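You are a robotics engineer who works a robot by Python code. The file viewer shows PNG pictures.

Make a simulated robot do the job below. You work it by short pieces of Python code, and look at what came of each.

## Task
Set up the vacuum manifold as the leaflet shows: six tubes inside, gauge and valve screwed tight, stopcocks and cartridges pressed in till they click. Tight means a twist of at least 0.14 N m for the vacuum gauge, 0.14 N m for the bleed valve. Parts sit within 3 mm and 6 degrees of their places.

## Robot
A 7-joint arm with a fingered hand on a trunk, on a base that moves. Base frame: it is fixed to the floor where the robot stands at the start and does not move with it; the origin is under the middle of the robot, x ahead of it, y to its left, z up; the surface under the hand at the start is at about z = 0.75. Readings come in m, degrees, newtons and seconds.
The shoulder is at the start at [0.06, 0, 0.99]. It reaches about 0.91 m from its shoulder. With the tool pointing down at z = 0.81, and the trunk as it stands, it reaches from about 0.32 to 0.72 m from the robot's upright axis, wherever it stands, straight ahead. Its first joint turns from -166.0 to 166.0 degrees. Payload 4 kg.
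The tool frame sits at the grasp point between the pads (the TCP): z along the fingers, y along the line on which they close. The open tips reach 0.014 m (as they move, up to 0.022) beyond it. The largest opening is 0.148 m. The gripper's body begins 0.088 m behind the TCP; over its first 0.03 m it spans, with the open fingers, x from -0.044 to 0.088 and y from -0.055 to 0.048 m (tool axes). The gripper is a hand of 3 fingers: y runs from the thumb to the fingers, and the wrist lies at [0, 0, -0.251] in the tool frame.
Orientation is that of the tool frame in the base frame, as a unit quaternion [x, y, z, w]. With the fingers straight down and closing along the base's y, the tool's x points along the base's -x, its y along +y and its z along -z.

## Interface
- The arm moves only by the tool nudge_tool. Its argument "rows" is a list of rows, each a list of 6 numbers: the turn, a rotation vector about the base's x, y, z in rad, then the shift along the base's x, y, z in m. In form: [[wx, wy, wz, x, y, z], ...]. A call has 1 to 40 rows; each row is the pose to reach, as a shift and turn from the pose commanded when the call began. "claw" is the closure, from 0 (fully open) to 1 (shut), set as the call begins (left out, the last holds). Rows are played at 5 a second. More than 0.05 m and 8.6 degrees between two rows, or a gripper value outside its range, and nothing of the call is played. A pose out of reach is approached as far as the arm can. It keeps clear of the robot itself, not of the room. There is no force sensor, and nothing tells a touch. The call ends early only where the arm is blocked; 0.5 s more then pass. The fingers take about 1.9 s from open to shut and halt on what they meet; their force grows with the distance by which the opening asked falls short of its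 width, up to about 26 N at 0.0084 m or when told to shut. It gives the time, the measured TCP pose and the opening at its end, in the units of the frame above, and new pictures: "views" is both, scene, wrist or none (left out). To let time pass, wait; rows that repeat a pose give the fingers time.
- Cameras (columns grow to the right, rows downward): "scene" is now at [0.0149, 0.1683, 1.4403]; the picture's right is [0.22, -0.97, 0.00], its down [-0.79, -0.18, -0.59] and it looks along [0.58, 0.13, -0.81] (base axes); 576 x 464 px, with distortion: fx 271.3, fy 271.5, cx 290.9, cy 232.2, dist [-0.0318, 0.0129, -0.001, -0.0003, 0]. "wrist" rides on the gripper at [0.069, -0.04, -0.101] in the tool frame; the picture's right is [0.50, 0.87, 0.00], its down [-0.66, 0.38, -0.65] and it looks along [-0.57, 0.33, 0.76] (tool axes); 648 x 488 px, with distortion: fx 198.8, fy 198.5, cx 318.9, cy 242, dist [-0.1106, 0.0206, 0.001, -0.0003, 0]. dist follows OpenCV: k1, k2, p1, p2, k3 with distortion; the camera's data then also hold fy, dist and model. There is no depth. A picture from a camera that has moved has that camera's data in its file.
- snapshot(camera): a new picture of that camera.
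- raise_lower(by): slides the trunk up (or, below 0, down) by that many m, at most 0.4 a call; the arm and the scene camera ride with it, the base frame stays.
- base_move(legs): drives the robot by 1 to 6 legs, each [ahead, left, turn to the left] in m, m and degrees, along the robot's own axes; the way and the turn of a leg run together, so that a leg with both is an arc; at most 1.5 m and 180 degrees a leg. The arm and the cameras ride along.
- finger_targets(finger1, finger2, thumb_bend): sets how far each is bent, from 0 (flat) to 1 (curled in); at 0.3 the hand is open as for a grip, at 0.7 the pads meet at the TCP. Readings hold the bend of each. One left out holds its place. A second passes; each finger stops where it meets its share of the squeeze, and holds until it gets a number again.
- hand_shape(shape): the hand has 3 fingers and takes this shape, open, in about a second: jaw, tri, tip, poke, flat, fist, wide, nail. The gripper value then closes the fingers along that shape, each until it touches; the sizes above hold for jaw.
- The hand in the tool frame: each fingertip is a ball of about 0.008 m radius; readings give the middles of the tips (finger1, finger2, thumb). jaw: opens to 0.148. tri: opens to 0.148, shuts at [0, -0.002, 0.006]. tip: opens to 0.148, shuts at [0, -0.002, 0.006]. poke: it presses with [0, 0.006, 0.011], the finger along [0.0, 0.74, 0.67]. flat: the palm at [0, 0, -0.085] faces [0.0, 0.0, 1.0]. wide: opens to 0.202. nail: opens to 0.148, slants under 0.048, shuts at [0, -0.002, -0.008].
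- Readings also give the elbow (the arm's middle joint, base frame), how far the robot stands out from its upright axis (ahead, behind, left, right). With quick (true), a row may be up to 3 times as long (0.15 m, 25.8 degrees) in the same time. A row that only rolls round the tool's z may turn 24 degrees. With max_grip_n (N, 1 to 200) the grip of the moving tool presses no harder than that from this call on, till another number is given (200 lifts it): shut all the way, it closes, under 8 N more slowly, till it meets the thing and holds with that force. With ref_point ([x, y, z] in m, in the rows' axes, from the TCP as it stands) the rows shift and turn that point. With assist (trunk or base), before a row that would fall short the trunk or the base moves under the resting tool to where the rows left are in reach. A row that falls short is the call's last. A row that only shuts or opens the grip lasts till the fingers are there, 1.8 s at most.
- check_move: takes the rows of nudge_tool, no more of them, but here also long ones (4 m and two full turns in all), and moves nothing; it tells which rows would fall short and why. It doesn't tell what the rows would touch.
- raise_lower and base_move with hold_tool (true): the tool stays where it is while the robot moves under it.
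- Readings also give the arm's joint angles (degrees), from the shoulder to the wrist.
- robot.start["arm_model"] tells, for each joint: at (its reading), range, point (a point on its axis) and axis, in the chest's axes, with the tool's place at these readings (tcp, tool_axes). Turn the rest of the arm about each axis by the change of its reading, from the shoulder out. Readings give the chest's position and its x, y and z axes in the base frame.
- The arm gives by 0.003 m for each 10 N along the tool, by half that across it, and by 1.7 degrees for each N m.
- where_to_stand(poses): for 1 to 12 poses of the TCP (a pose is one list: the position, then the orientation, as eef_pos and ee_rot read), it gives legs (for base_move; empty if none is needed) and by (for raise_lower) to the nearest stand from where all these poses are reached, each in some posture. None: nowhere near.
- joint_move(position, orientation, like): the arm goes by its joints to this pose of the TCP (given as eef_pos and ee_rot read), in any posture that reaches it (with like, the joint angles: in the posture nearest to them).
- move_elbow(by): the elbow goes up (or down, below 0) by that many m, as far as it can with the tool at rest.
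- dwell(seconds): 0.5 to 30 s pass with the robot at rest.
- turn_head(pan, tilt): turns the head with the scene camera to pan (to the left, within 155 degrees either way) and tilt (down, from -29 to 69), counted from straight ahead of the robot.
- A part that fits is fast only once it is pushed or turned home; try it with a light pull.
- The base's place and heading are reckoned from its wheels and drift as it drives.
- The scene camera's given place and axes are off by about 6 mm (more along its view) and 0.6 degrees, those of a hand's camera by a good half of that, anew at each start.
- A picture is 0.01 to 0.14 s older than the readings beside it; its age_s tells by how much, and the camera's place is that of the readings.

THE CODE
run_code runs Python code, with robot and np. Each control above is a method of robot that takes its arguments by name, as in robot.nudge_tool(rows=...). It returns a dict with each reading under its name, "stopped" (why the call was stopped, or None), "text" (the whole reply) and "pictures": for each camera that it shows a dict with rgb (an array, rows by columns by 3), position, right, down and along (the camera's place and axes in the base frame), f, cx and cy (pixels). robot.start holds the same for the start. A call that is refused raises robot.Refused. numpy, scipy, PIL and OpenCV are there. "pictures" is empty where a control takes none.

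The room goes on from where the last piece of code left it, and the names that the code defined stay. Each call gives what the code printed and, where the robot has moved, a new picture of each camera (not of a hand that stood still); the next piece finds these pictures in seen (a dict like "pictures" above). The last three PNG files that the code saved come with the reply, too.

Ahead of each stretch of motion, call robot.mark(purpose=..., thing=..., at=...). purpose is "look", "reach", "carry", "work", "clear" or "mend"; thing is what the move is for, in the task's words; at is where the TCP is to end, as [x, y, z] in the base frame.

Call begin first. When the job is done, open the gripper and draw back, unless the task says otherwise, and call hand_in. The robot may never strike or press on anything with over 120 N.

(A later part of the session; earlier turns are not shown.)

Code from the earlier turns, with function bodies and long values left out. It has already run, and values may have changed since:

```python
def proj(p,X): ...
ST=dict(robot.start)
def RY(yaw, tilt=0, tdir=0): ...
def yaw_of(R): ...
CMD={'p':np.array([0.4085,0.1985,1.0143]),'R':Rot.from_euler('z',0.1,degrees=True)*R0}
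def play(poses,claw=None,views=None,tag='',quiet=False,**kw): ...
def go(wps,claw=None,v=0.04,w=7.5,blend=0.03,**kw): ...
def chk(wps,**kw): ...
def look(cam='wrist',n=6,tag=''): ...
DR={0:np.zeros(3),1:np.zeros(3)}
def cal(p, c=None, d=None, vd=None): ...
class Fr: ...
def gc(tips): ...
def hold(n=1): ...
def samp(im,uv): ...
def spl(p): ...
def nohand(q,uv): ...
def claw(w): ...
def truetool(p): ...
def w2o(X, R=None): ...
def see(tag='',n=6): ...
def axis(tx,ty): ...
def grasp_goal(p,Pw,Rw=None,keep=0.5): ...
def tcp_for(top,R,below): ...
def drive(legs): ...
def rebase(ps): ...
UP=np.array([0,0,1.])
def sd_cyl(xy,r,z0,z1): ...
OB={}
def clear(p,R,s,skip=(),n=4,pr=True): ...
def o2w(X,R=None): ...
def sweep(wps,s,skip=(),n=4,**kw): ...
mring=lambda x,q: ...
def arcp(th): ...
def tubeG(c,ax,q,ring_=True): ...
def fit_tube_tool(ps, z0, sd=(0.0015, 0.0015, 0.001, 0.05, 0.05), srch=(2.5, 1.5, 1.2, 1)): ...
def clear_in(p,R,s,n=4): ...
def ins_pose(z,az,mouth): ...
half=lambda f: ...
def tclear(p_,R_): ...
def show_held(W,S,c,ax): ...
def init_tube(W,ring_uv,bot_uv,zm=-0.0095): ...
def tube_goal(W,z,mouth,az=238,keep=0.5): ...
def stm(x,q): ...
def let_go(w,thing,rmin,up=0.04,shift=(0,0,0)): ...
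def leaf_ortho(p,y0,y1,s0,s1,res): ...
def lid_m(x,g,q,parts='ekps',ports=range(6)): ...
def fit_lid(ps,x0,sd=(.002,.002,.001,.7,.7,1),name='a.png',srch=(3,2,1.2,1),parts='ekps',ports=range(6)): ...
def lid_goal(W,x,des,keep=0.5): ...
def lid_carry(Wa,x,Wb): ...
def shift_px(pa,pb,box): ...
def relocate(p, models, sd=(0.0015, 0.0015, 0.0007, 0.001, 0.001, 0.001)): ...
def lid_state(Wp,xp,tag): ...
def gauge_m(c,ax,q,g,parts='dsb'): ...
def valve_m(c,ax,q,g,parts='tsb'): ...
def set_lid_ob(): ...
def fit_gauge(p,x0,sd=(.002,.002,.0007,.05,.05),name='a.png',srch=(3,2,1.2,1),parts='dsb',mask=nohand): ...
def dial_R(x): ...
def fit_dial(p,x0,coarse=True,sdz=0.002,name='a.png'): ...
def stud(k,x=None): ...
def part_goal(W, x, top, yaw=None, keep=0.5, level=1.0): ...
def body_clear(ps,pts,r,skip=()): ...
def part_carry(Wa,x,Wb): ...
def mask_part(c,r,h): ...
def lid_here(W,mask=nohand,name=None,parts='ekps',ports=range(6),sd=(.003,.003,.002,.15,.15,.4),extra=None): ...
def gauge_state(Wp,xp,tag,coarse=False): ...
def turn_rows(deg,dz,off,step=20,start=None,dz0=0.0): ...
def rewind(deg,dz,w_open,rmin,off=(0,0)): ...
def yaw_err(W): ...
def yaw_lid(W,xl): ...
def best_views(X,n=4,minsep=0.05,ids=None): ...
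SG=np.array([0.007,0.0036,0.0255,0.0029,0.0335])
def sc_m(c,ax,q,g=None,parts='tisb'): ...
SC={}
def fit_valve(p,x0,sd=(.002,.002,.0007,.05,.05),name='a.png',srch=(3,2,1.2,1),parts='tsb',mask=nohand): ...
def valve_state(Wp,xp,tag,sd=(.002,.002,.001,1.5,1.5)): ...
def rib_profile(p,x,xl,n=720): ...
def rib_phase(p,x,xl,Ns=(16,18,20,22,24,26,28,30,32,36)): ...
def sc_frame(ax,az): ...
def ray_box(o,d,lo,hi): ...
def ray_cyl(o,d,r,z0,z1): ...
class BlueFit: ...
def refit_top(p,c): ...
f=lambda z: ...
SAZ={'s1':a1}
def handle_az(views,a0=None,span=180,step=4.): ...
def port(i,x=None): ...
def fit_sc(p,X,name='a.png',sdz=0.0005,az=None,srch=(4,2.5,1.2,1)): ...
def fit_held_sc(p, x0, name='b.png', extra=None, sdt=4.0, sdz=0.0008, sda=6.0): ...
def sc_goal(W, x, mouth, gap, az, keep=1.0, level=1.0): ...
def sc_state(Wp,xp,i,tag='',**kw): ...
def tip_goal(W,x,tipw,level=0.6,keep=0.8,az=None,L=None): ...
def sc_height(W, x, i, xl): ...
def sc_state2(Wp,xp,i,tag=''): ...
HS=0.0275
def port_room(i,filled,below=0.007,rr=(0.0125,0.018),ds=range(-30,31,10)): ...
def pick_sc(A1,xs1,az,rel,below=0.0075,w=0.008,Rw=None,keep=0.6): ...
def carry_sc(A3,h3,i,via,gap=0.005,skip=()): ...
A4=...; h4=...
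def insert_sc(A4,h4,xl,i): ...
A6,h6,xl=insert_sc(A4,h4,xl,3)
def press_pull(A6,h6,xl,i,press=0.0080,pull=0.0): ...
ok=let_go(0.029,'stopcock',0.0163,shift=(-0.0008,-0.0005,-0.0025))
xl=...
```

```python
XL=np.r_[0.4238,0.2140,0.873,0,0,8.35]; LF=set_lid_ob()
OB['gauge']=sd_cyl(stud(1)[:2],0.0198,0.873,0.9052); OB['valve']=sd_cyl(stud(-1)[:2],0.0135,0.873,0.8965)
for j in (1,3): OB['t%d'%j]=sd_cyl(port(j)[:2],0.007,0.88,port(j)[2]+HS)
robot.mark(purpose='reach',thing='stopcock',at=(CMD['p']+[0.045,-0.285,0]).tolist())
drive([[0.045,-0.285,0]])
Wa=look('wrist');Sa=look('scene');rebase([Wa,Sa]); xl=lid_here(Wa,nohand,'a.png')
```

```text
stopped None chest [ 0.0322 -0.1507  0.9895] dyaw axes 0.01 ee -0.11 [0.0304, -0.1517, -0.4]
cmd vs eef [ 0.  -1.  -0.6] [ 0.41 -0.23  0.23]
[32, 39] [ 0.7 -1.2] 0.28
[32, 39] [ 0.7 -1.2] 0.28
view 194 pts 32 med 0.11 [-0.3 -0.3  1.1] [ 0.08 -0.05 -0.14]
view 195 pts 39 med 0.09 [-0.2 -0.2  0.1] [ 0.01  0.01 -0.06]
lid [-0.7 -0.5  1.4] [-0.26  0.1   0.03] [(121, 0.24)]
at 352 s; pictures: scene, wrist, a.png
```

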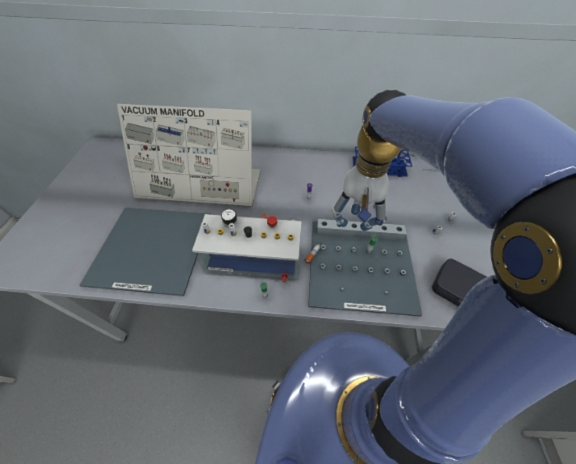

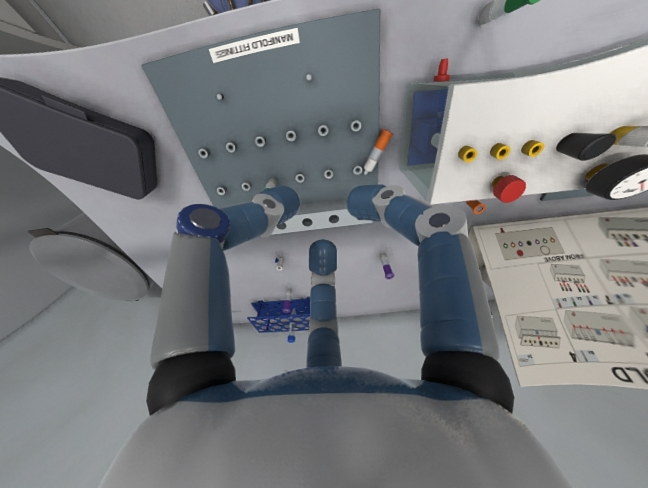

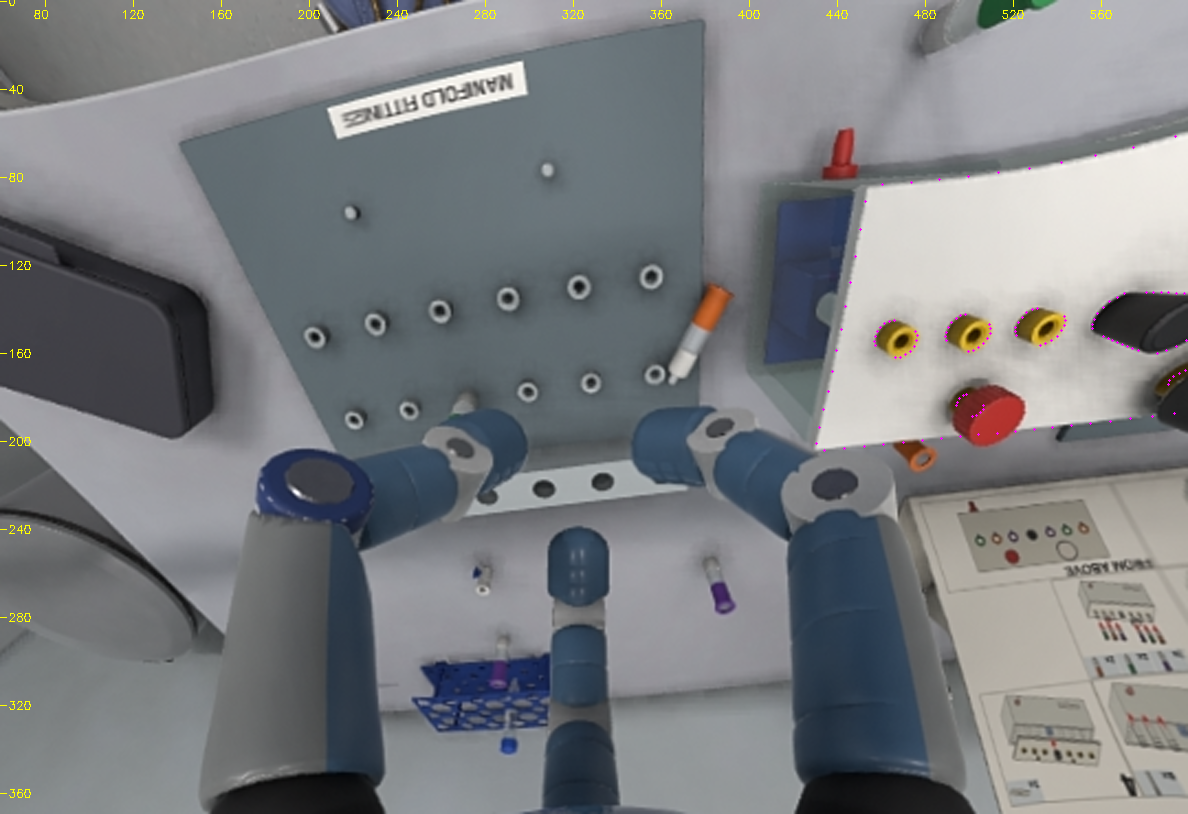

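```python
OB['p2']=sd_cyl(np.array([0.83,-0.12]),0.02,0.75,0.822)
port_room(2,[1,3],below=0.0065,ds=(3,7,11))
Rw=RY(SAZ['s2']-210+7); Pv,R1=w2o(tcp_for(SC['s2'],Rw,0.007),Rw)
wps=[(np.array([0.64,-0.105,0.91]),RY(15)),(Pv+UP*0.08,R1),(Pv+UP*0.035,R1)]
print(chk(wps+[(Pv,R1)])[:200]); sweep(wps+[(Pv,R1)],0.025,skip=('s2',))
robot.mark(purpose='reach',thing='stopcock',at=Pv.tolist())
go(wps)
A1=see('over s2'); xs1=fit_sc(A1,SC['s2']); a,cst,im=handle_az([(A1,xs1,UP,False)],SAZ['s2'],30); print(a,cst)
```

```text
port 2 [1, 3] 3 [[(-0.4, 'gauge', 'f2tip'), (4.4, 't1', 'f1tip')], [(-3.2, 'gauge', 'f2tip'), (2.3, 't3', 'thtip')]]
  port 2 [1, 3] 7 [[(0.4, 'gauge', 'f2tip'), (4.0, 't3', 'thtip')], [(-2.1, 'gauge', 'f2tip'), (1.1, 't3', 'thtip')]]
  port 2 [1, 3] 11 [[(1.3, 'gauge', 'f2tip'), (3.2, 't3', 'thtip')], [(-0.8, 'gauge', 'f2tip'), (-0.1, 't3', 'thtip')]]
every row is in reach
fingertips at the last pose, as now bent (base frame): [[0.687, -0.131, 0.776], [0.726, -0.109, 0.776], [0.726, -0.154, 0.776]]
[(17.8, 'table', 'f1tip', 0.98), (46.6, 'block', 'f1mid', 0.98), (46.6, 'tray', 'f1tip', 0.98), (64.4, 'p2', 'f2mid', 0.98)]
t 354.8 cmd [ 0.7125 -0.1305  0.8181] err mm [ 0.5  1.9 -0.2] deg [0.16 0.28 0.21] w 0.0353 J [6.2, 59.3, 20.0, 50.6, -17.7, 72.8, -109.5] chest z 0.9896
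view 196 pts 5 med 0.31 [-1.1 -1.2  0. ] [-0.03  0.02  0.01]
sc [ 0.7144 -0.1277  0.7852] [(49, 0.13)] in tool [ 0.9 -0.4 32.2] err [ 0.5  1.3 -0.7]
230.5646621406233 0.1706820688635551
at 355 s; pictures: scene, wrist, a.png
```

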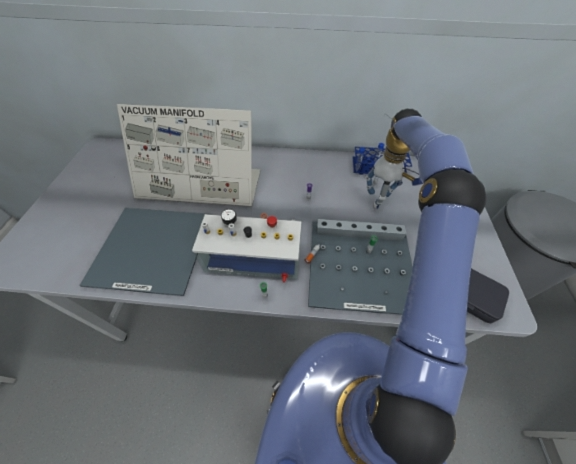

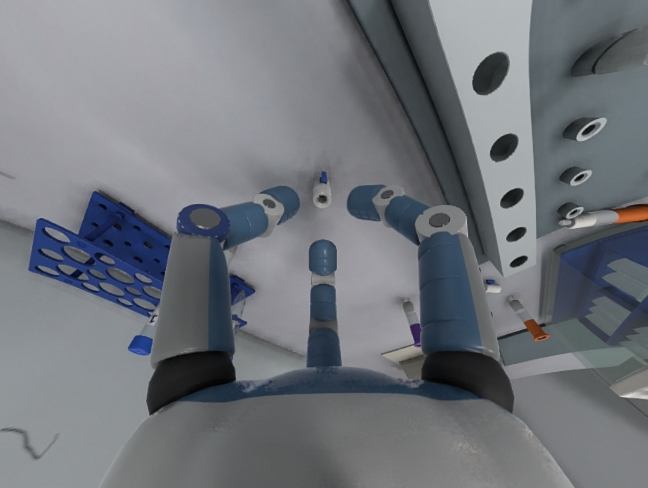

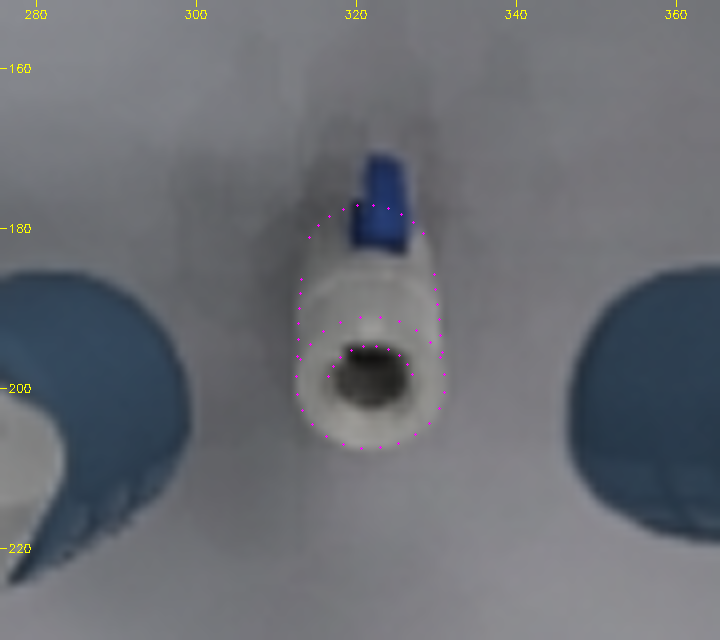

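```python
A3,h3=pick_sc(A1,xs1,231.0,-10,below=0.007)
```

```text
t 355.8 cmd [ 0.713  -0.1308  0.7839] err mm [ 0.2 -1.1 -1. ] deg [0.41 0.04 0.02] w 0.0269 J [6.8, 61.2, 19.9, 53.1, -18.4, 68.1, -110.5] chest z 0.9895
view 197 pts 3 med 0.33 [-1.3 -0.8  1. ] [0.01 0.03 0.01]
sc [ 0.7143 -0.1278  0.7855] [(51, 0.15)] in tool [ 0.3  2.1 -2.6] err [ 0.6 -0.8 -0.9]
miss [-0.2  1.6 -0.9]
handle 230.2 0.51
t 357.1 cmd [ 0.713  -0.1308  0.7839] err mm [ 1.1 -0.5 -1.7] deg [0.41 0.04 0.02] w 0.0112 J [6.8, 61.1, 19.8, 53.2, -18.4, 68.1, -110.5] chest z 0.9895
[[0.0096, 0.0064, 0.0046], [-0.0096, 0.005, 0.0057], [-0.0001, -0.0125, 0.0046]] (array([ 0.00047816, -0.00085757]), np.float64(0.011656774329298805)) 0.0112
view 198 pts 3 med 0.32 [-0.5 -0.   1.1] [ 0.02  0.03 -0.  ]
held sc [ 0.7139 -0.1281  0.7864] [ -0.3   6.7 232.3] [(10, 0.35)] blue 1.43 top in tool [ 0.5  2.  -3.5] tip in tool [ 2.6 -1.7 29.8] rel az -8.4 err [ 0.3 -0.9 -0.9]
at 357 s; pictures: scene, wrist, a.png, b.png
```

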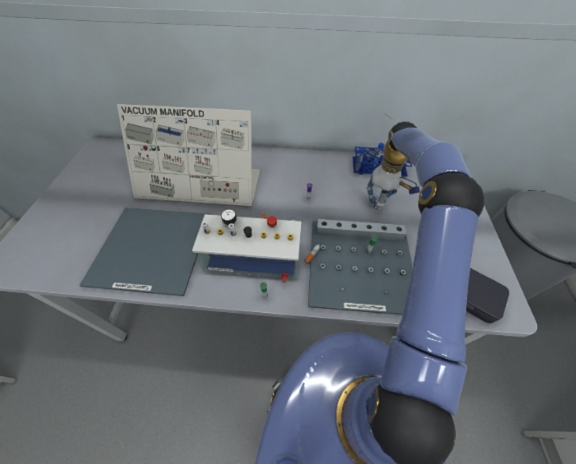

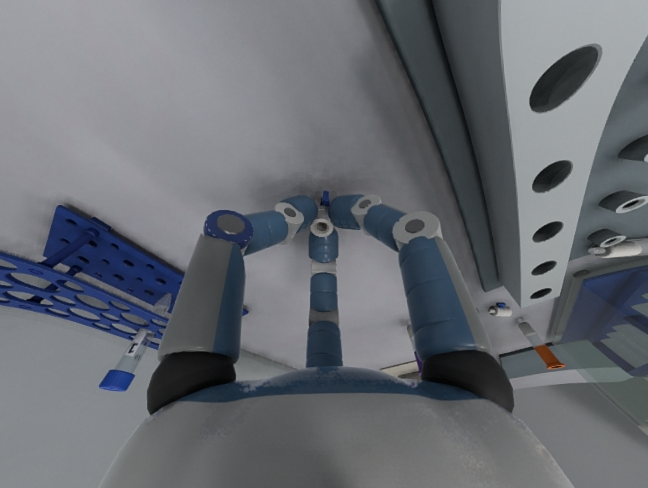

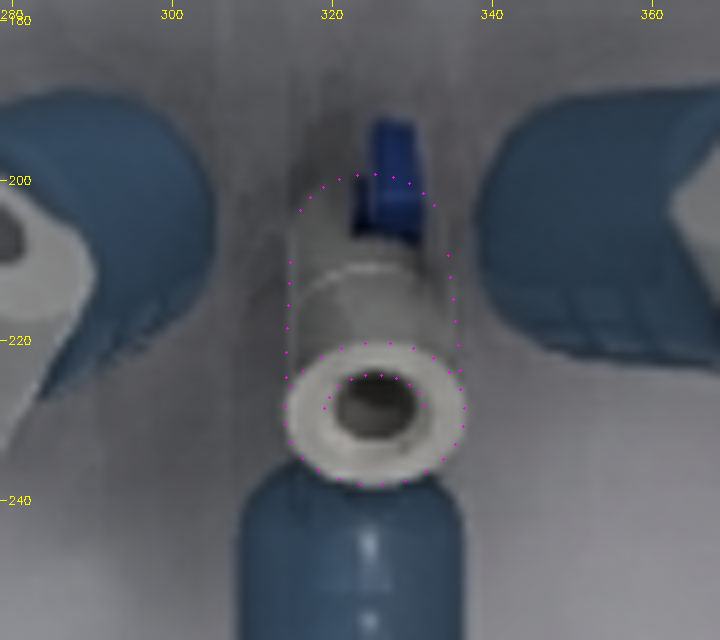

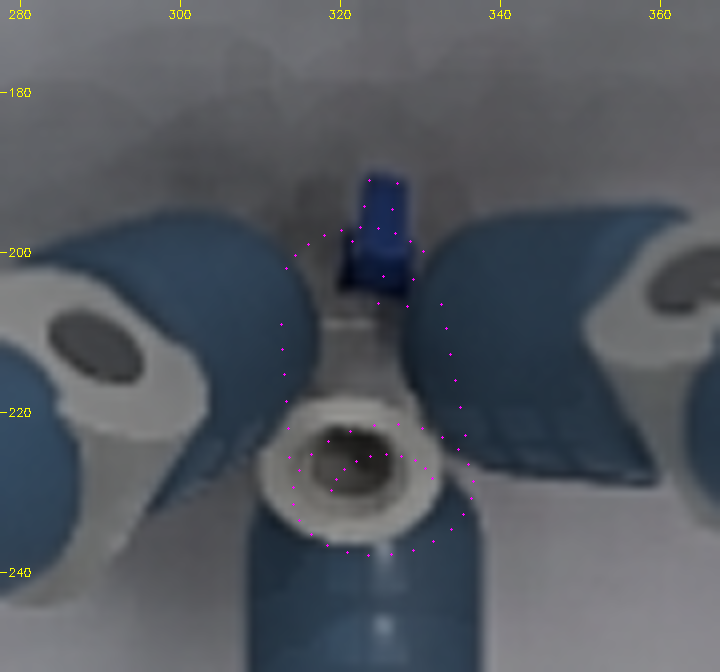

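```python
def coarse_top(p,c,ax,rng=0.005):
    q=cal(p); sp=spl(p); c=np.array(c); F=sc_frame(ax,0); a=np.arange(16)*np.pi/8; D=np.outer(np.cos(a),F[:,0])+np.outer(np.sin(a),F[:,1]); best=None
    for u in np.arange(-rng,rng+1e-6,0.0005):
        for v in np.arange(-rng,rng+1e-6,0.0005):
            o=c+F[:,0]*u+F[:,1]*v; I=samp(sp,proj(q,np.r_[o+D*0.0056,o+D*0.0015-ax*0.0005,o+D*0.0083]))[:,0]
            s=np.percentile(I[:16],25)-I[16:32].mean()*0.5-I[32:].mean()*0.5
            if best is None or s>best[0]: best=(s,o)
    return best[1]
_fh=fit_held_sc if '_fh' not in globals() else _fh
def fit_held_sc(p,x0,**kw):
    x0=np.array(x0,float); x0[:3]=coarse_top(p,x0[:3],axis(x0[3],x0[4])); return _fh(p,x0,**kw)
h3=fit_held_sc(A3,np.r_[0.7143,-0.1278,0.7865,0,0,230.6],sda=3.0)
```

```text
held sc [ 0.7151 -0.1311  0.7866] [  2.5  -0.5 229.6] [(34, 0.23)] blue 0.53 top in tool [ 1.1 -1.3 -3.6] tip in tool [ 2.4 -0.4 29.9] rel az -11.1 err [ 0.3 -0.9 -0.9]
at 357 s; pictures: b.png
```

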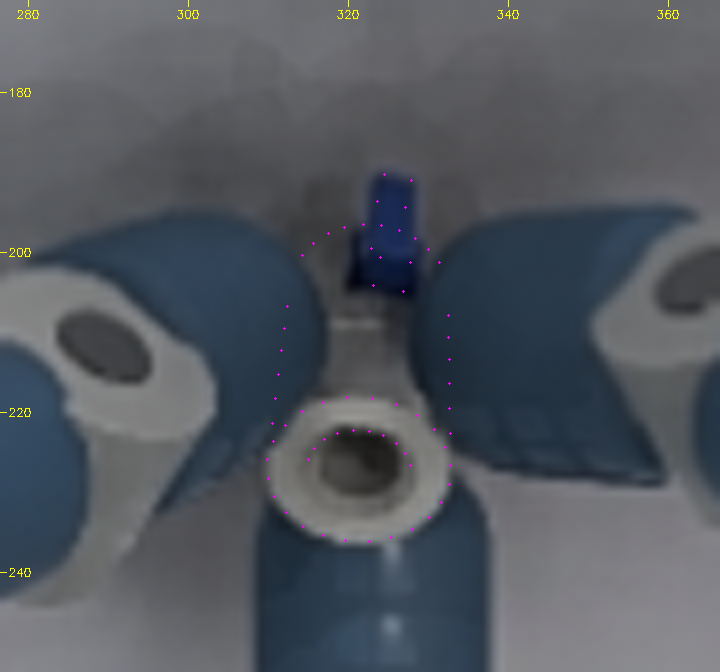

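```python
ERR0=np.array([-0.0005,0.0,0.0005]); p0=CMD['p'].copy()
if carry_sc(A3,h3,2,[(p0+[-0.005,0,0.07],0.0),([0.58,0.04,0.945],0.4),([0.44,0.24,0.965],0.95)],skip=('s2',),gap=0.006):
    OB.pop('s2'); A4,h4,xl=sc_state(A3,h3,2,'over port 2',sda=3.0)
```

```text
[(5.2, 'gauge', 'f2tip', 0.99), (7.8, 't3', 'thtip', 0.99), (8.7, 't1', 'f1tip', 0.99), (20.9, 'port2', 'f1tip', 0.99)]
[(11, 't3'), (13, 't3')]
every row is in reach
fingertips at the last pose, as now be [0.41469551 0.28860379 0.91811066] -10.822073755102304
t 361.3 cmd [0.4147 0.2886 0.9181] err mm [-0.3 -1.8 -1.1] deg [0.38 0.02 0.35] w 0.0121 J [-42.7, 37.6, 20.1, 72.9, -15.0, 72.7, -16.0] chest z 0.9896
view 199 pts 13 med 0.10 [0.1 0.  0.4] [-0.02 -0.   -0.1 ]
lid [-0.5 -0.3 -0.3] [0.05 0.15 0.18] [(136, 0.18)]
held sc [0.4131 0.2857 0.9209] [ -3.    0.4 188. ] [(33, 0.23)] blue 0.49 top in tool [ 1.4 -2.  -4.5] tip in tool [ 0.7 -1.1 29. ] rel az -11.5 err [ 0.2 -2.2 -1.7]
tip off mouth [ 2.7 -2.7  4.9] top [ 1.  -2.5 38.4] handle off -0.5 [[0.0096, 0.005, 0.0052], [-0.0097, 0.0051, 0.0054], [-0.0001, -0.0125, 0.0046]] 0.0121
at 361 s; pictures: scene, wrist, b.png
```

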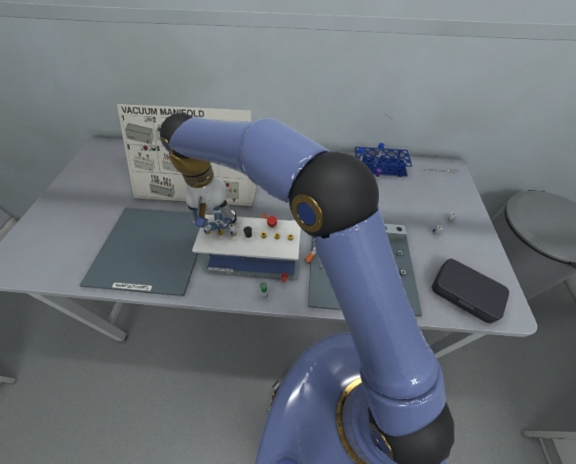

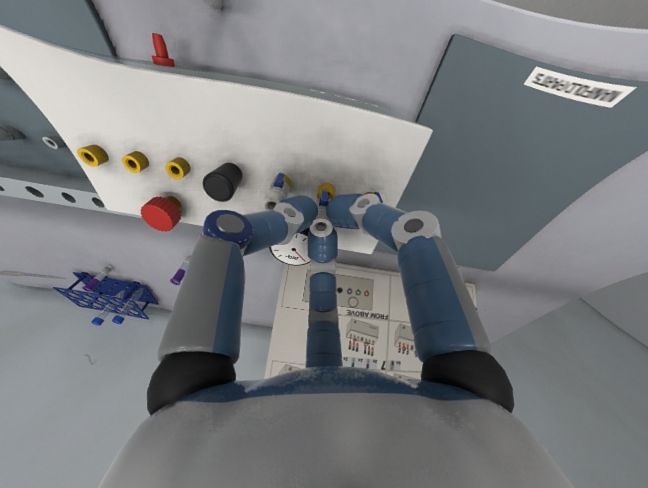

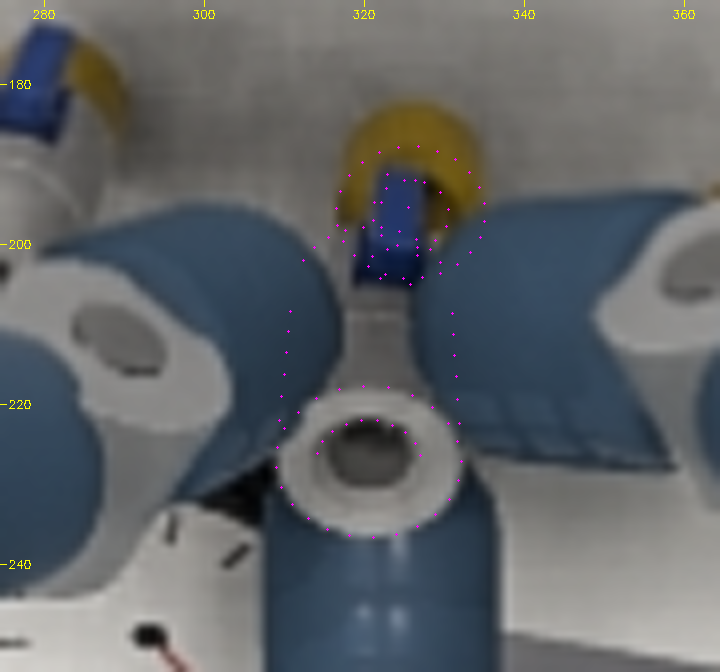

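```python
ERR0=np.array([0.0,-0.0008,-0.0008])
def centre_sc(A4,h4,xl,i):
    pc,R=tip_goal(A4,h4,port(i,xl)+[0.0004,-0.0003,0.002],level=0.8,keep=0.75,az=xl[5]+180); print((pc-CMD['p'])*1000)
    robot.mark(purpose='carry',thing='stopcock',at=pc.tolist()); play([(pc+UP*0.001,R),(pc,R)])
    return sc_state(A4,h4,i,'at mouth',sda=3.0)
A5,h5,xl=centre_sc(A4,h4,xl,2)
e=h5[:3]-axis(h5[3],h5[4])*SG[4]-port(2,xl)
if np.hypot(*e[:2])<0.0026: A6,h6,xl=insert_sc(A5,h5,xl,2)
```

```text
[-1.07385996  1.94206287 -3.18859244]
t 362.1 cmd [0.4136 0.2905 0.9149] err mm [-1.1  0.3 -1.8] deg [ 0.6  -0.12  0.27] w 0.0122 J [-41.8, 39.0, 20.8, 71.1, -13.5, 73.7, -17.7] chest z 0.9896
view 200 pts 12 med 0.10 [ 0.2 -0.9 -0.5] [ 0.02 -0.06 -0.12]
lid [-0.5 -0.  -0.1] [0.02 0.18 0.28] [(126, 0.19)]
held sc [0.414  0.2898 0.9171] [  1.5  -0.2 189.7] [(32, 0.25)] blue 0.66 top in tool [ 0.7 -1.6 -3.6] tip in tool [ 1.3 -0.9 29.9] rel az -10.4 err [ 1.2 -0.2 -1.4]
tip off mouth [1.1 1.5 1. ] top [ 2.   1.4 34.5] handle off 1.1 [[0.0096, 0.005, 0.0052], [-0.0101, 0.0048, 0.0048], [-0.0001, -0.0125, 0.0046]] 0.0122
[-0.87971486 -1.59987083  0.36193793]
t 363.1 cmd [0.4127 0.2889 0.9098] err mm [ 0.8 -1.8 -1.7] deg [0.31 0.23 0.34] w 0.0122 J [-42.3, 38.9, 20.3, 72.3, -14.0, 72.6, -16.2] chest z 0.9896
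view 201 pts 12 med 0.13 [ 0.9 -1.6  0.1] [-0.   -0.01 -0.16]
lid [-0.8 -0.3 -0.1] [0.06 0.08 0.34] [(117, 0.24)]
held sc [0.4129 0.2878 0.9116] [ 5.000e-01 -1.000e-01  1.889e+02] [(31, 0.13)] blue 0.43 top in tool [ 0.7 -1.7 -3.7] tip in tool [ 1.2 -0.7 29.8] rel az -10.2 err [ 1.1 -0.5 -2. ]
tip off mouth [ 0.9 -0.3 -4.6] top [ 1.2 -0.3 28.9] handle off 0.2 [[0.0096, 0.005, 0.0052], [-0.0101, 0.0048, 0.0048], [-0.0001, -0.0125, 0.0046]] 0.0122
at 363 s; pictures: scene, wrist, b.png
```

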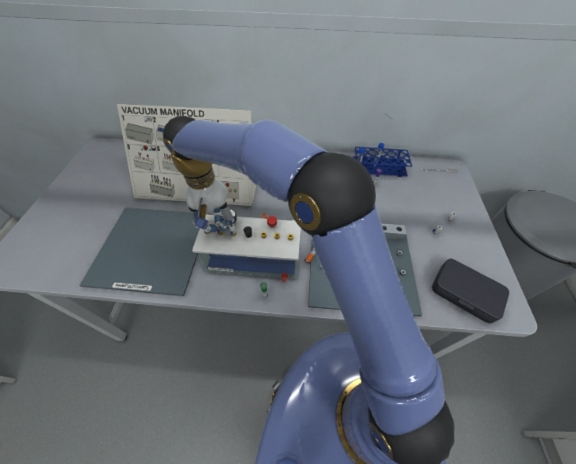

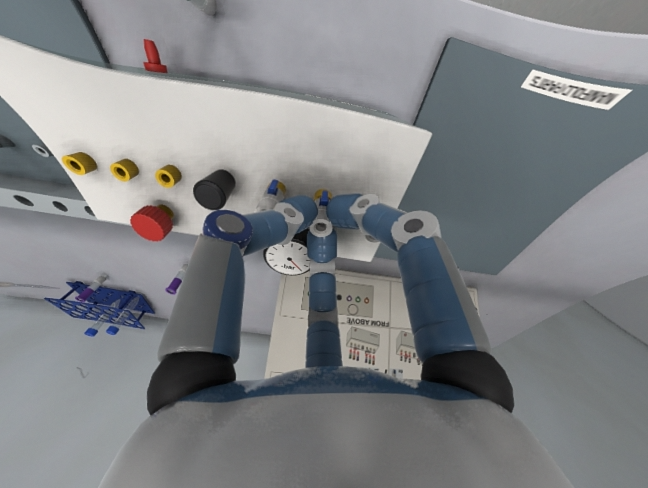

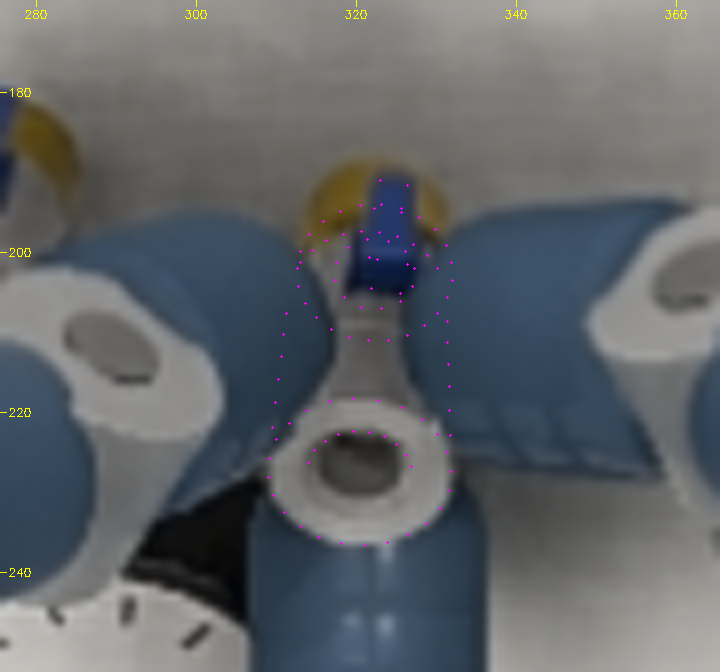

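```python
A9,h9,xl=press_pull(A6,h6,xl,2,pull=0.0)
```

```text
t 364.1 cmd [0.4124 0.2892 0.9019] err mm [ 0.3 -2.2  2.6] deg [0.42 0.1  0.34] w 0.0128 J [-42.2, 38.8, 20.3, 73.0, -14.0, 71.8, -16.1] chest z 0.9889
t 364.9 cmd [0.4124 0.2892 0.9099] err mm [-0.1 -0.7 -2.8] deg [0.43 0.21 0.34] w 0.0125 J [-42.2, 38.7, 20.3, 72.5, -13.9, 72.5, -16.3] chest z 0.9887
view 202 pts 12 med 0.13 [ 0.7 -0.9  0.2] [ 0.02 -0.06 -0.15]
lid [ 0.4 -0.8  0.7] [ 0.37  0.23 -0.05] [(115, 0.16)]
held sc [0.4125 0.2873 0.9117] [ -1.6   0.7 187.8] [(29, 0.13)] blue 0.57 top in tool [ 1.5 -1.9 -4.5] tip in tool [ 0.6 -1.2 29. ] rel az -11.3 err [ 1.9 -1.2 -2.7]
port [ 0.5 -0.9  1.2] top [-0.8 -0.3 27.8] handle off -0.5 height (np.float64(26.5), np.float64(0.18), np.float64(26.0)) [[0.0096, 0.005, 0.0052], [-0.0101, 0.0048, 0.0048], [-0.0006, -0.0128, 0.0055]] 0.0125
at 365 s; pictures: scene, wrist, b.png
```

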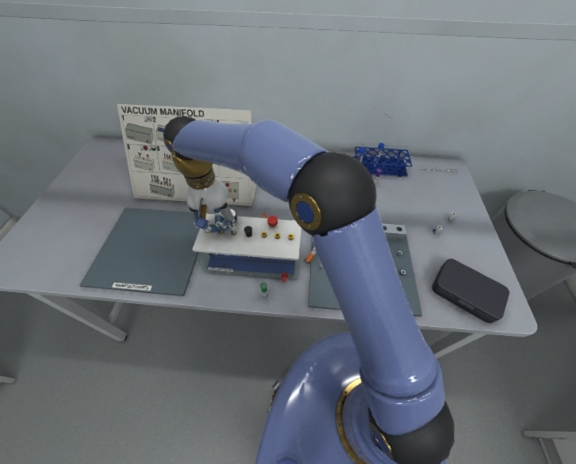

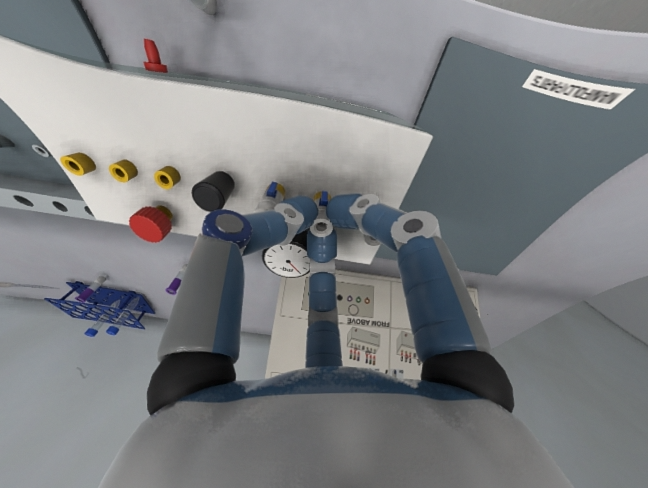

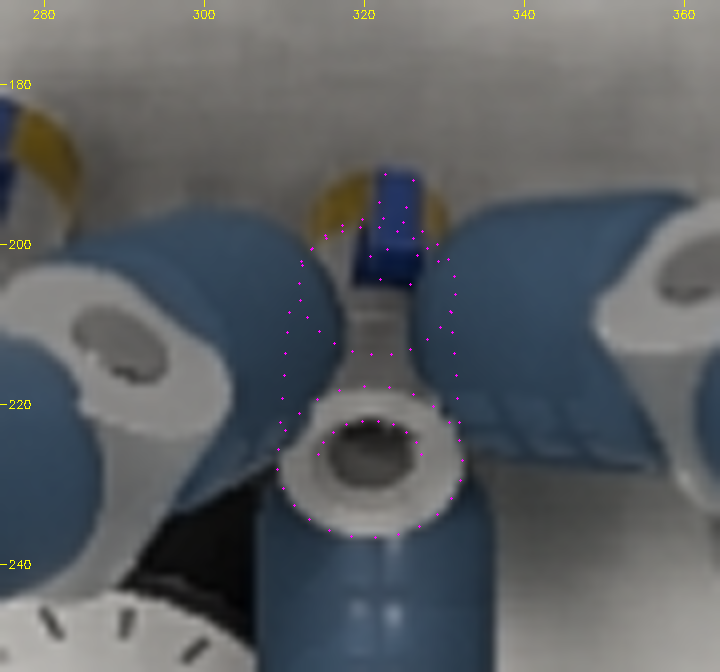

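```python
def let_go(w,thing,rmin,up=0.04,shift=(0,0,0)):
    p0=CMD['p'].copy(); robot.mark(purpose='clear',thing=thing,at=(p0+[0,0,up]).tolist())
    play([(p0+shift,CMD['R'])]*4,claw=claw(w),quiet=True); g=gc(ST['fingertips']); print('let go',ST['fingertips'],round(g[1],4))
    if g[1]<rmin:
        play(hold(1),claw=claw(w+0.004),quiet=True); g=gc(ST['fingertips']); print('wider',ST['fingertips'],round(g[1],4))
    return g[1]>=rmin
OB['t2']=sd_cyl(port(2)[:2],0.007,0.88,port(2)[2]+HS)
Rw=RY(SAZ['s3']-210+5); Pv,R1=w2o(tcp_for(SC['s3'],Rw,0.0075),Rw); print(yaw_of(R1),clear(*o2w(Pv,R1),0.025,skip=('s3',)) and '')
p1=CMD['p']+[-0.001,0,-0.0015]
wps=[(p1+UP*0.045,CMD['R']),(np.array([0.52,0.02,0.95]),RY(-55)),(Pv+[-0.01,0.03,0.10],RY(-100)),(Pv+UP*0.035,R1)]
t=chk(wps+[(Pv,R1)]); print(t[:200])
if t.startswith('every') and let_go(0.027,'stopcock',0.0163,shift=(-0.001,0,-0.0015)):
    sweep(wps,0.02,skip=('t2',))
    robot.mark(purpose='reach',thing='stopcock',at=Pv.tolist())
    go(wps)
    A1=see('over s3'); xs1=fit_sc(A1,SC['s3']); a,cst,im=handle_az([(A1,xs1,UP,False)],SAZ['s3'],30); print(a,cst)
```

```text
[(17.9, 'table', 'f1tip'), (43.5, 's4', 'f2tip'), (78.8, 'tray', 'f1tip'), (81.7, 'block', 'cam')]
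-108.47564609860672 
every row is in reach
fingertips at the last pose, as now bent (base frame): [[0.656, -0.322, 0.777], [0.65, -0.341, 0.777], [0.636, -0.326, 0.777]]
let go [[0.0177, 0.0094, 0.0055], [-0.0182, 0.0101, 0.0061], [-0.0001, -0.0208, 0.0062]] 0.0206
[(2.3, 'gauge', 'f2tip', 0.0), (2.9, 't3', 'thtip', 0.0), (7.0, 't1', 'f1tip', 0.0), (19.9, 'port2', 'f2tip', 0.0)]
t 370.8 cmd [ 0.6478 -0.3291  0.8182] err mm [-1.2 -2.3 -2. ] deg [ 0.08 -0.51  0.24] w 0.0262 J [13.2, 49.1, -8.5, 68.6, 7.5, 62.3, -4.2] chest z 0.9889
view 203 no points
sc [ 0.6526 -0.3267  0.7856] [(55, 0.14)] in tool [ 3.3  1.4 30.7] err [-0.9 -2.3 -1.9]
94.87061865865851 0.14607238541138615
at 371 s; pictures: scene, wrist, a.png
```

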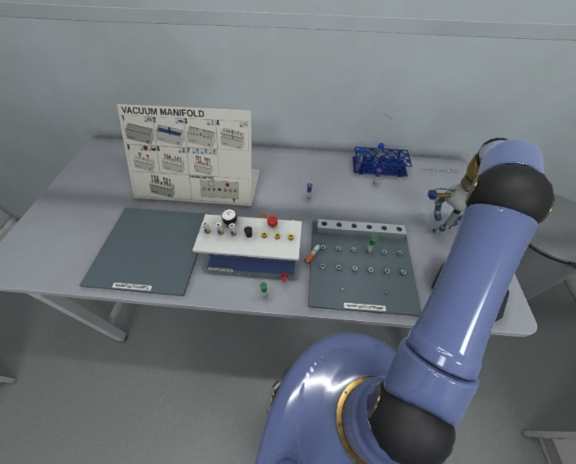

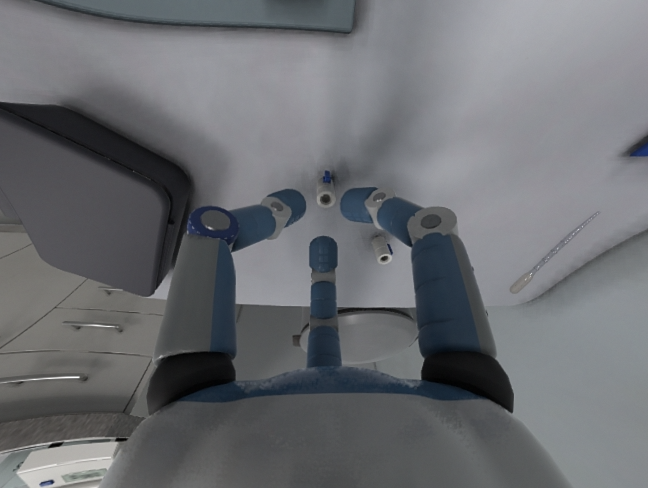

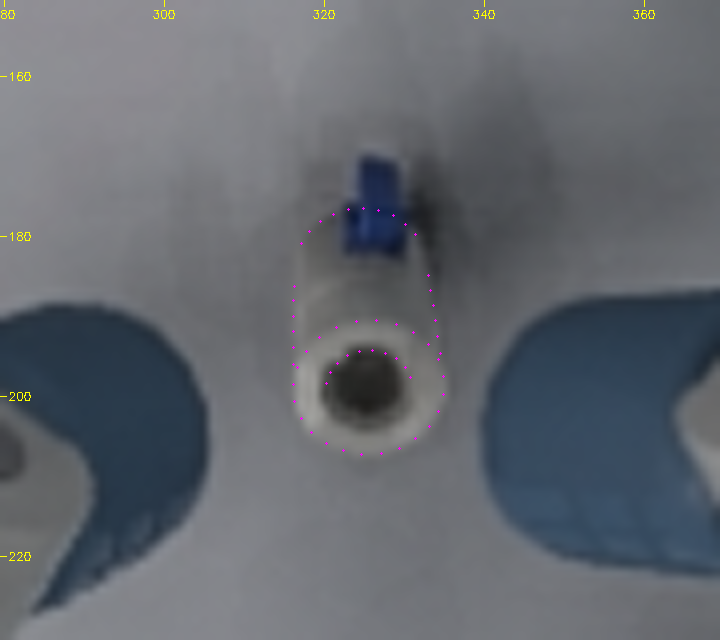

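```python
x4=fit_sc(A1,SC['s4'],name=None); a4,c4,im=handle_az([(A1,x4,UP,False)],SAZ['s4'],40); print('s4',x4,a4,c4); SC['s4']=x4; SAZ['s4']=a4
def pick_sc(A1,xs1,az,rel,below=0.0075,w=0.008,Rw=None,keep=0.6):
    Rw=RY(az-210-rel) if Rw is None else Rw
    pc,R=grasp_goal(A1,tcp_for(xs1,Rw,below)-Rw.apply([0.0008,0.0003,0]),Rw,keep=keep)
    robot.mark(purpose='reach',thing='stopcock',at=pc.tolist())
    go([(pc+UP*0.018,R),(pc,R)],v=0.012,blend=0.005,claw=None if abs(ST['width']-0.027)<0.003 else claw(0.027),max_grip_n=200)
    for it in range(3):
        A2=see('at stopcock',6); x2=fit_sc(A2,xs1); tp,tR=truetool(A2); m=tR.inv().apply(x2-[0,0,below]-tp)-[0.0005,0.0002,0.0053]; print('miss',(m*1000).round(1))
        if np.hypot(*m[:2])<0.0019 and abs(m[2])<0.002: break
        if it==2 or np.hypot(*m[:2])>0.006: print('OFF CENTRE, not closed'); return None,None
        pc,R=grasp_goal(A2,tcp_for(x2,tR,below)-tR.apply([0.0005,0.0002,0]),None,keep=0.9); play([(pc,R)])
    a,cst,im=handle_az([(A2,x2,UP,False)],az,12); print('handle',round(a,1),round(cst,2)); a=az+0.5*((a-az+180)%360-180) if cst<1.5 else az
    r=play(hold(1),claw=claw(w),max_grip_n=200); print(r['fingertips'],gc(r['fingertips']),r['width'])
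    A3=see('gripped',6); return A3,fit_held_sc(A3,np.r_[x2+UP*0.001,0,0,a],sda=3.0)
A3,h3=pick_sc(A1,xs1,95.3,-5,keep=0.8)
```

```text
sc [ 0.7218 -0.3766  0.7863] [(56, 0.12)] in tool [-22.9  82.7  30.5] err [-0.9 -2.3 -1.9]
s4 [ 0.7218364  -0.37663858  0.78631482] 346.8767430803646 1.1551645952833887
t 372.0 cmd [ 0.6497 -0.3275  0.7849] err mm [ 0.3 -1.3 -0.6] deg [ 0.15 -0.4   0.44] w 0.0262 J [12.7, 52.6, -8.7, 67.9, 7.8, 60.3, -2.2] chest z 0.9889
view 204 no points
sc [ 0.6528 -0.3257  0.7858] [(53, 0.14)] in tool [ 0.6 -0.6 -2. ] err [ 0.4 -1.  -1.2]
miss [ 0.1 -0.8  0.2]
handle 94.1 0.3
t 373.3 cmd [ 0.6497 -0.3275  0.7849] err mm [ 0.3 -1.3 -0.4] deg [ 0.05 -0.47  0.45] w 0.0114 J [12.7, 52.6, -8.7, 68.0, 7.8, 60.2, -2.2] chest z 0.9888
[[0.0113, 0.0055, 0.0055], [-0.0096, 0.0061, 0.0051], [-0.0001, -0.0114, 0.0052]] (array([0.00069381, 0.0003595 ]), np.float64(0.011786261021699374)) 0.0114
view 205 no points
held sc [ 0.6533 -0.3248  0.7876] [ 0.6  1.5 93.6] [(31, 0.16)] blue 0.40 top in tool [ 1.7 -0.4 -3.7] tip in tool [ 0.8 -0.4 29.8] rel az -6.8 err [ 0.4 -1.  -1. ]
at 373 s; pictures: scene, wrist, a.png, b.png
```

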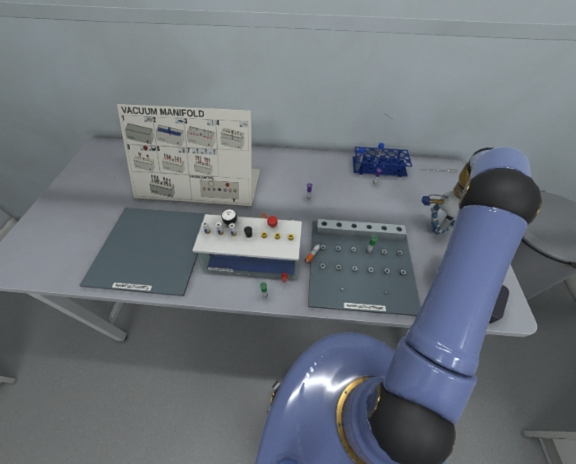

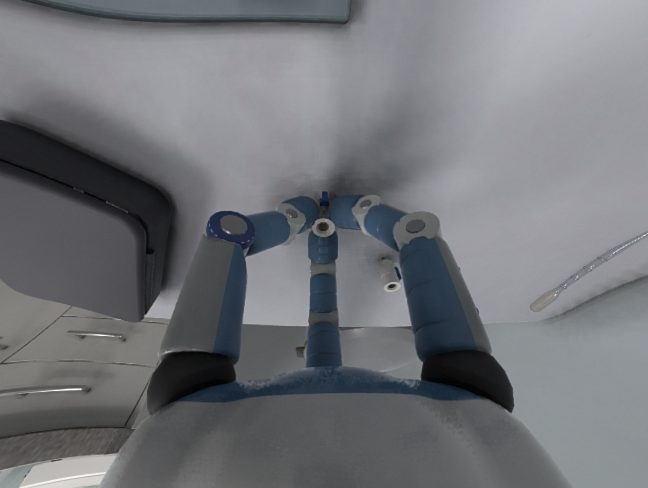

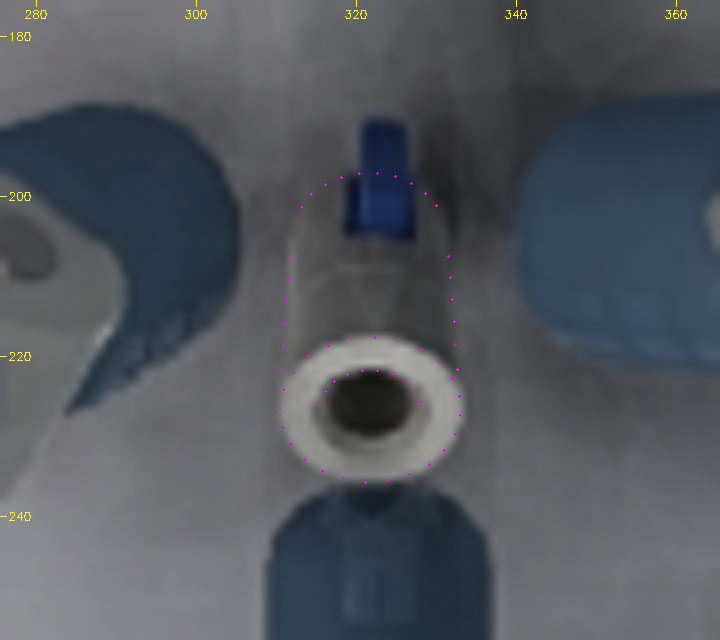

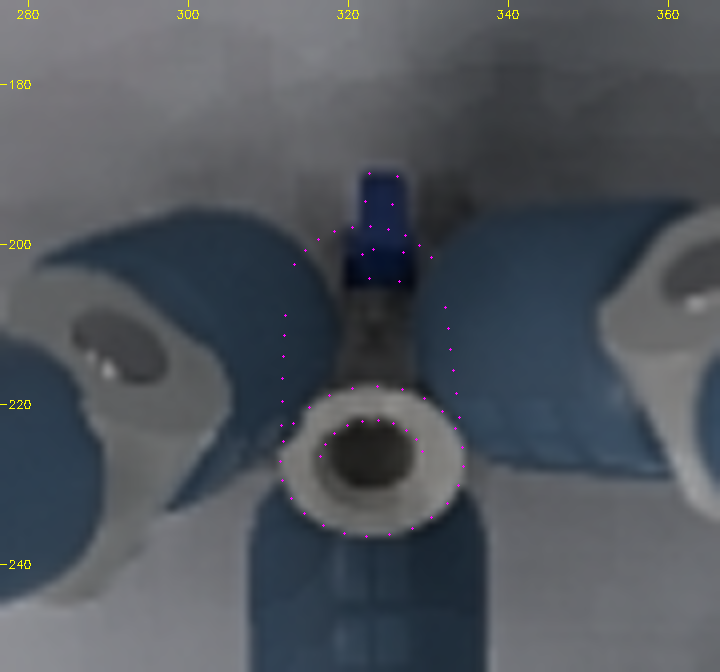

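```python
ERR0=np.array([0.0006,-0.0008,-0.0012]); p0=CMD['p'].copy()
def place_sc(A3,h3,i):
    A4,h4,xl=sc_state(A3,h3,i,'over port',sda=3.0); e=h4[:3]-axis(h4[3],h4[4])*SG[4]-port(i,xl)
    if np.hypot(*e[:2])>0.008 or e[2]<0.001: print('CHECK'); return A4,h4,xl
    if np.hypot(*e[:2])>0.003 or np.hypot(*h4[3:5])>4:
        A4,h4,xl=centre_sc(A4,h4,xl,i); e=h4[:3]-axis(h4[3],h4[4])*SG[4]-port(i,xl)
        if np.hypot(*e[:2])>0.0027: print('CHECK'); return A4,h4,xl
    return insert_sc(A4,h4,xl,i)
if carry_sc(A3,h3,4,[(p0+[-0.005,0.003,0.075],0.0),([0.54,-0.08,0.935],0.45),([0.44,0.13,0.955],0.95)],skip=('s3',),gap=0.005):
    OB.pop('s3'); A6,h6,xl=place_sc(A3,h3,4)
```

```text
[(15.8, 'valve', 'f2tip', 0.99), (16.4, 'knob', 'f1tip', 0.99), (22.1, 'port4', 'f2tip', 0.99), (25.5, 'table', 'f1tip', 0.0)]
[(26, 'valve'), (28, 'valve')]
every row is in reach
fingertips at the last pose, as now be [0.43001446 0.1743376  0.91865493] -15.487096954949463
t 377.7 cmd [0.43   0.1743 0.9187] err mm [-0.9  0.7  0.3] deg [ 0.31 -0.28  0.2 ] w 0.0115 J [-27.9, 24.7, 20.6, 93.6, -8.2, 64.1, -24.4] chest z 0.9889
view 206 pts 14 med 0.14 [-0.3 -0.2  1.2] [ 0.07 -0.01 -0.13]
lid [-0.7 -0.1  0.1] [-0.24 -0.17  0.09] [(76, 0.25)]
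held sc [0.4289 0.1762 0.9217] [ -1.7   1.7 187.9] [(32, 0.23)] blue 0.61 top in tool [ 2.  -0.3 -3.9] tip in tool [ 0.2 -1.  29.6] rel az -6.9 err [ 0.3  0.8 -0.8]
tip off mouth [0.9 0.8 5.3] top [-0.   1.8 38.8] handle off -0.5 [[0.0113, 0.0055, 0.0055], [-0.0096, 0.0061, 0.0051], [-0.0001, -0.0114, 0.0052]] 0.0115
[-0.12662407 -1.24809997 -3.74059863]
t 378.6 cmd [0.4299 0.1731 0.9094] err mm [ 1.2 -1.2 -0.2] deg [ 0.17  0.   -0.08] w 0.0115 J [-26.7, 25.3, 20.9, 94.5, -7.1, 62.7, -26.1] chest z 0.9888
view 207 pts 13 med 0.13 [ 0.5 -0.4  0.1] [ 0.02 -0.02 -0.12]
lid [-0.7 -0.3  0.4] [-0.2  -0.05  0.06] [(62, 0.23)]
held sc [0.4302 0.1735 0.9123] [  1.3   0.4 191.7] [(34, 0.16)] blue 0.52 top in tool [ 1.7  0.1 -3.4] tip in tool [ 0.9 -0.7 30.1] rel az -3.5 err [ 1.2 -0.9 -0.6]
tip off mouth [ 0.5 -0.9 -4.4] top [ 1.2 -0.7 29.1] handle off 3.3 [[0.0113, 0.0055, 0.0055], [-0.0102, 0.0053, 0.005], [-0.0001, -0.0114, 0.0052]] 0.0115
at 379 s; pictures: scene, wrist, b.png
```

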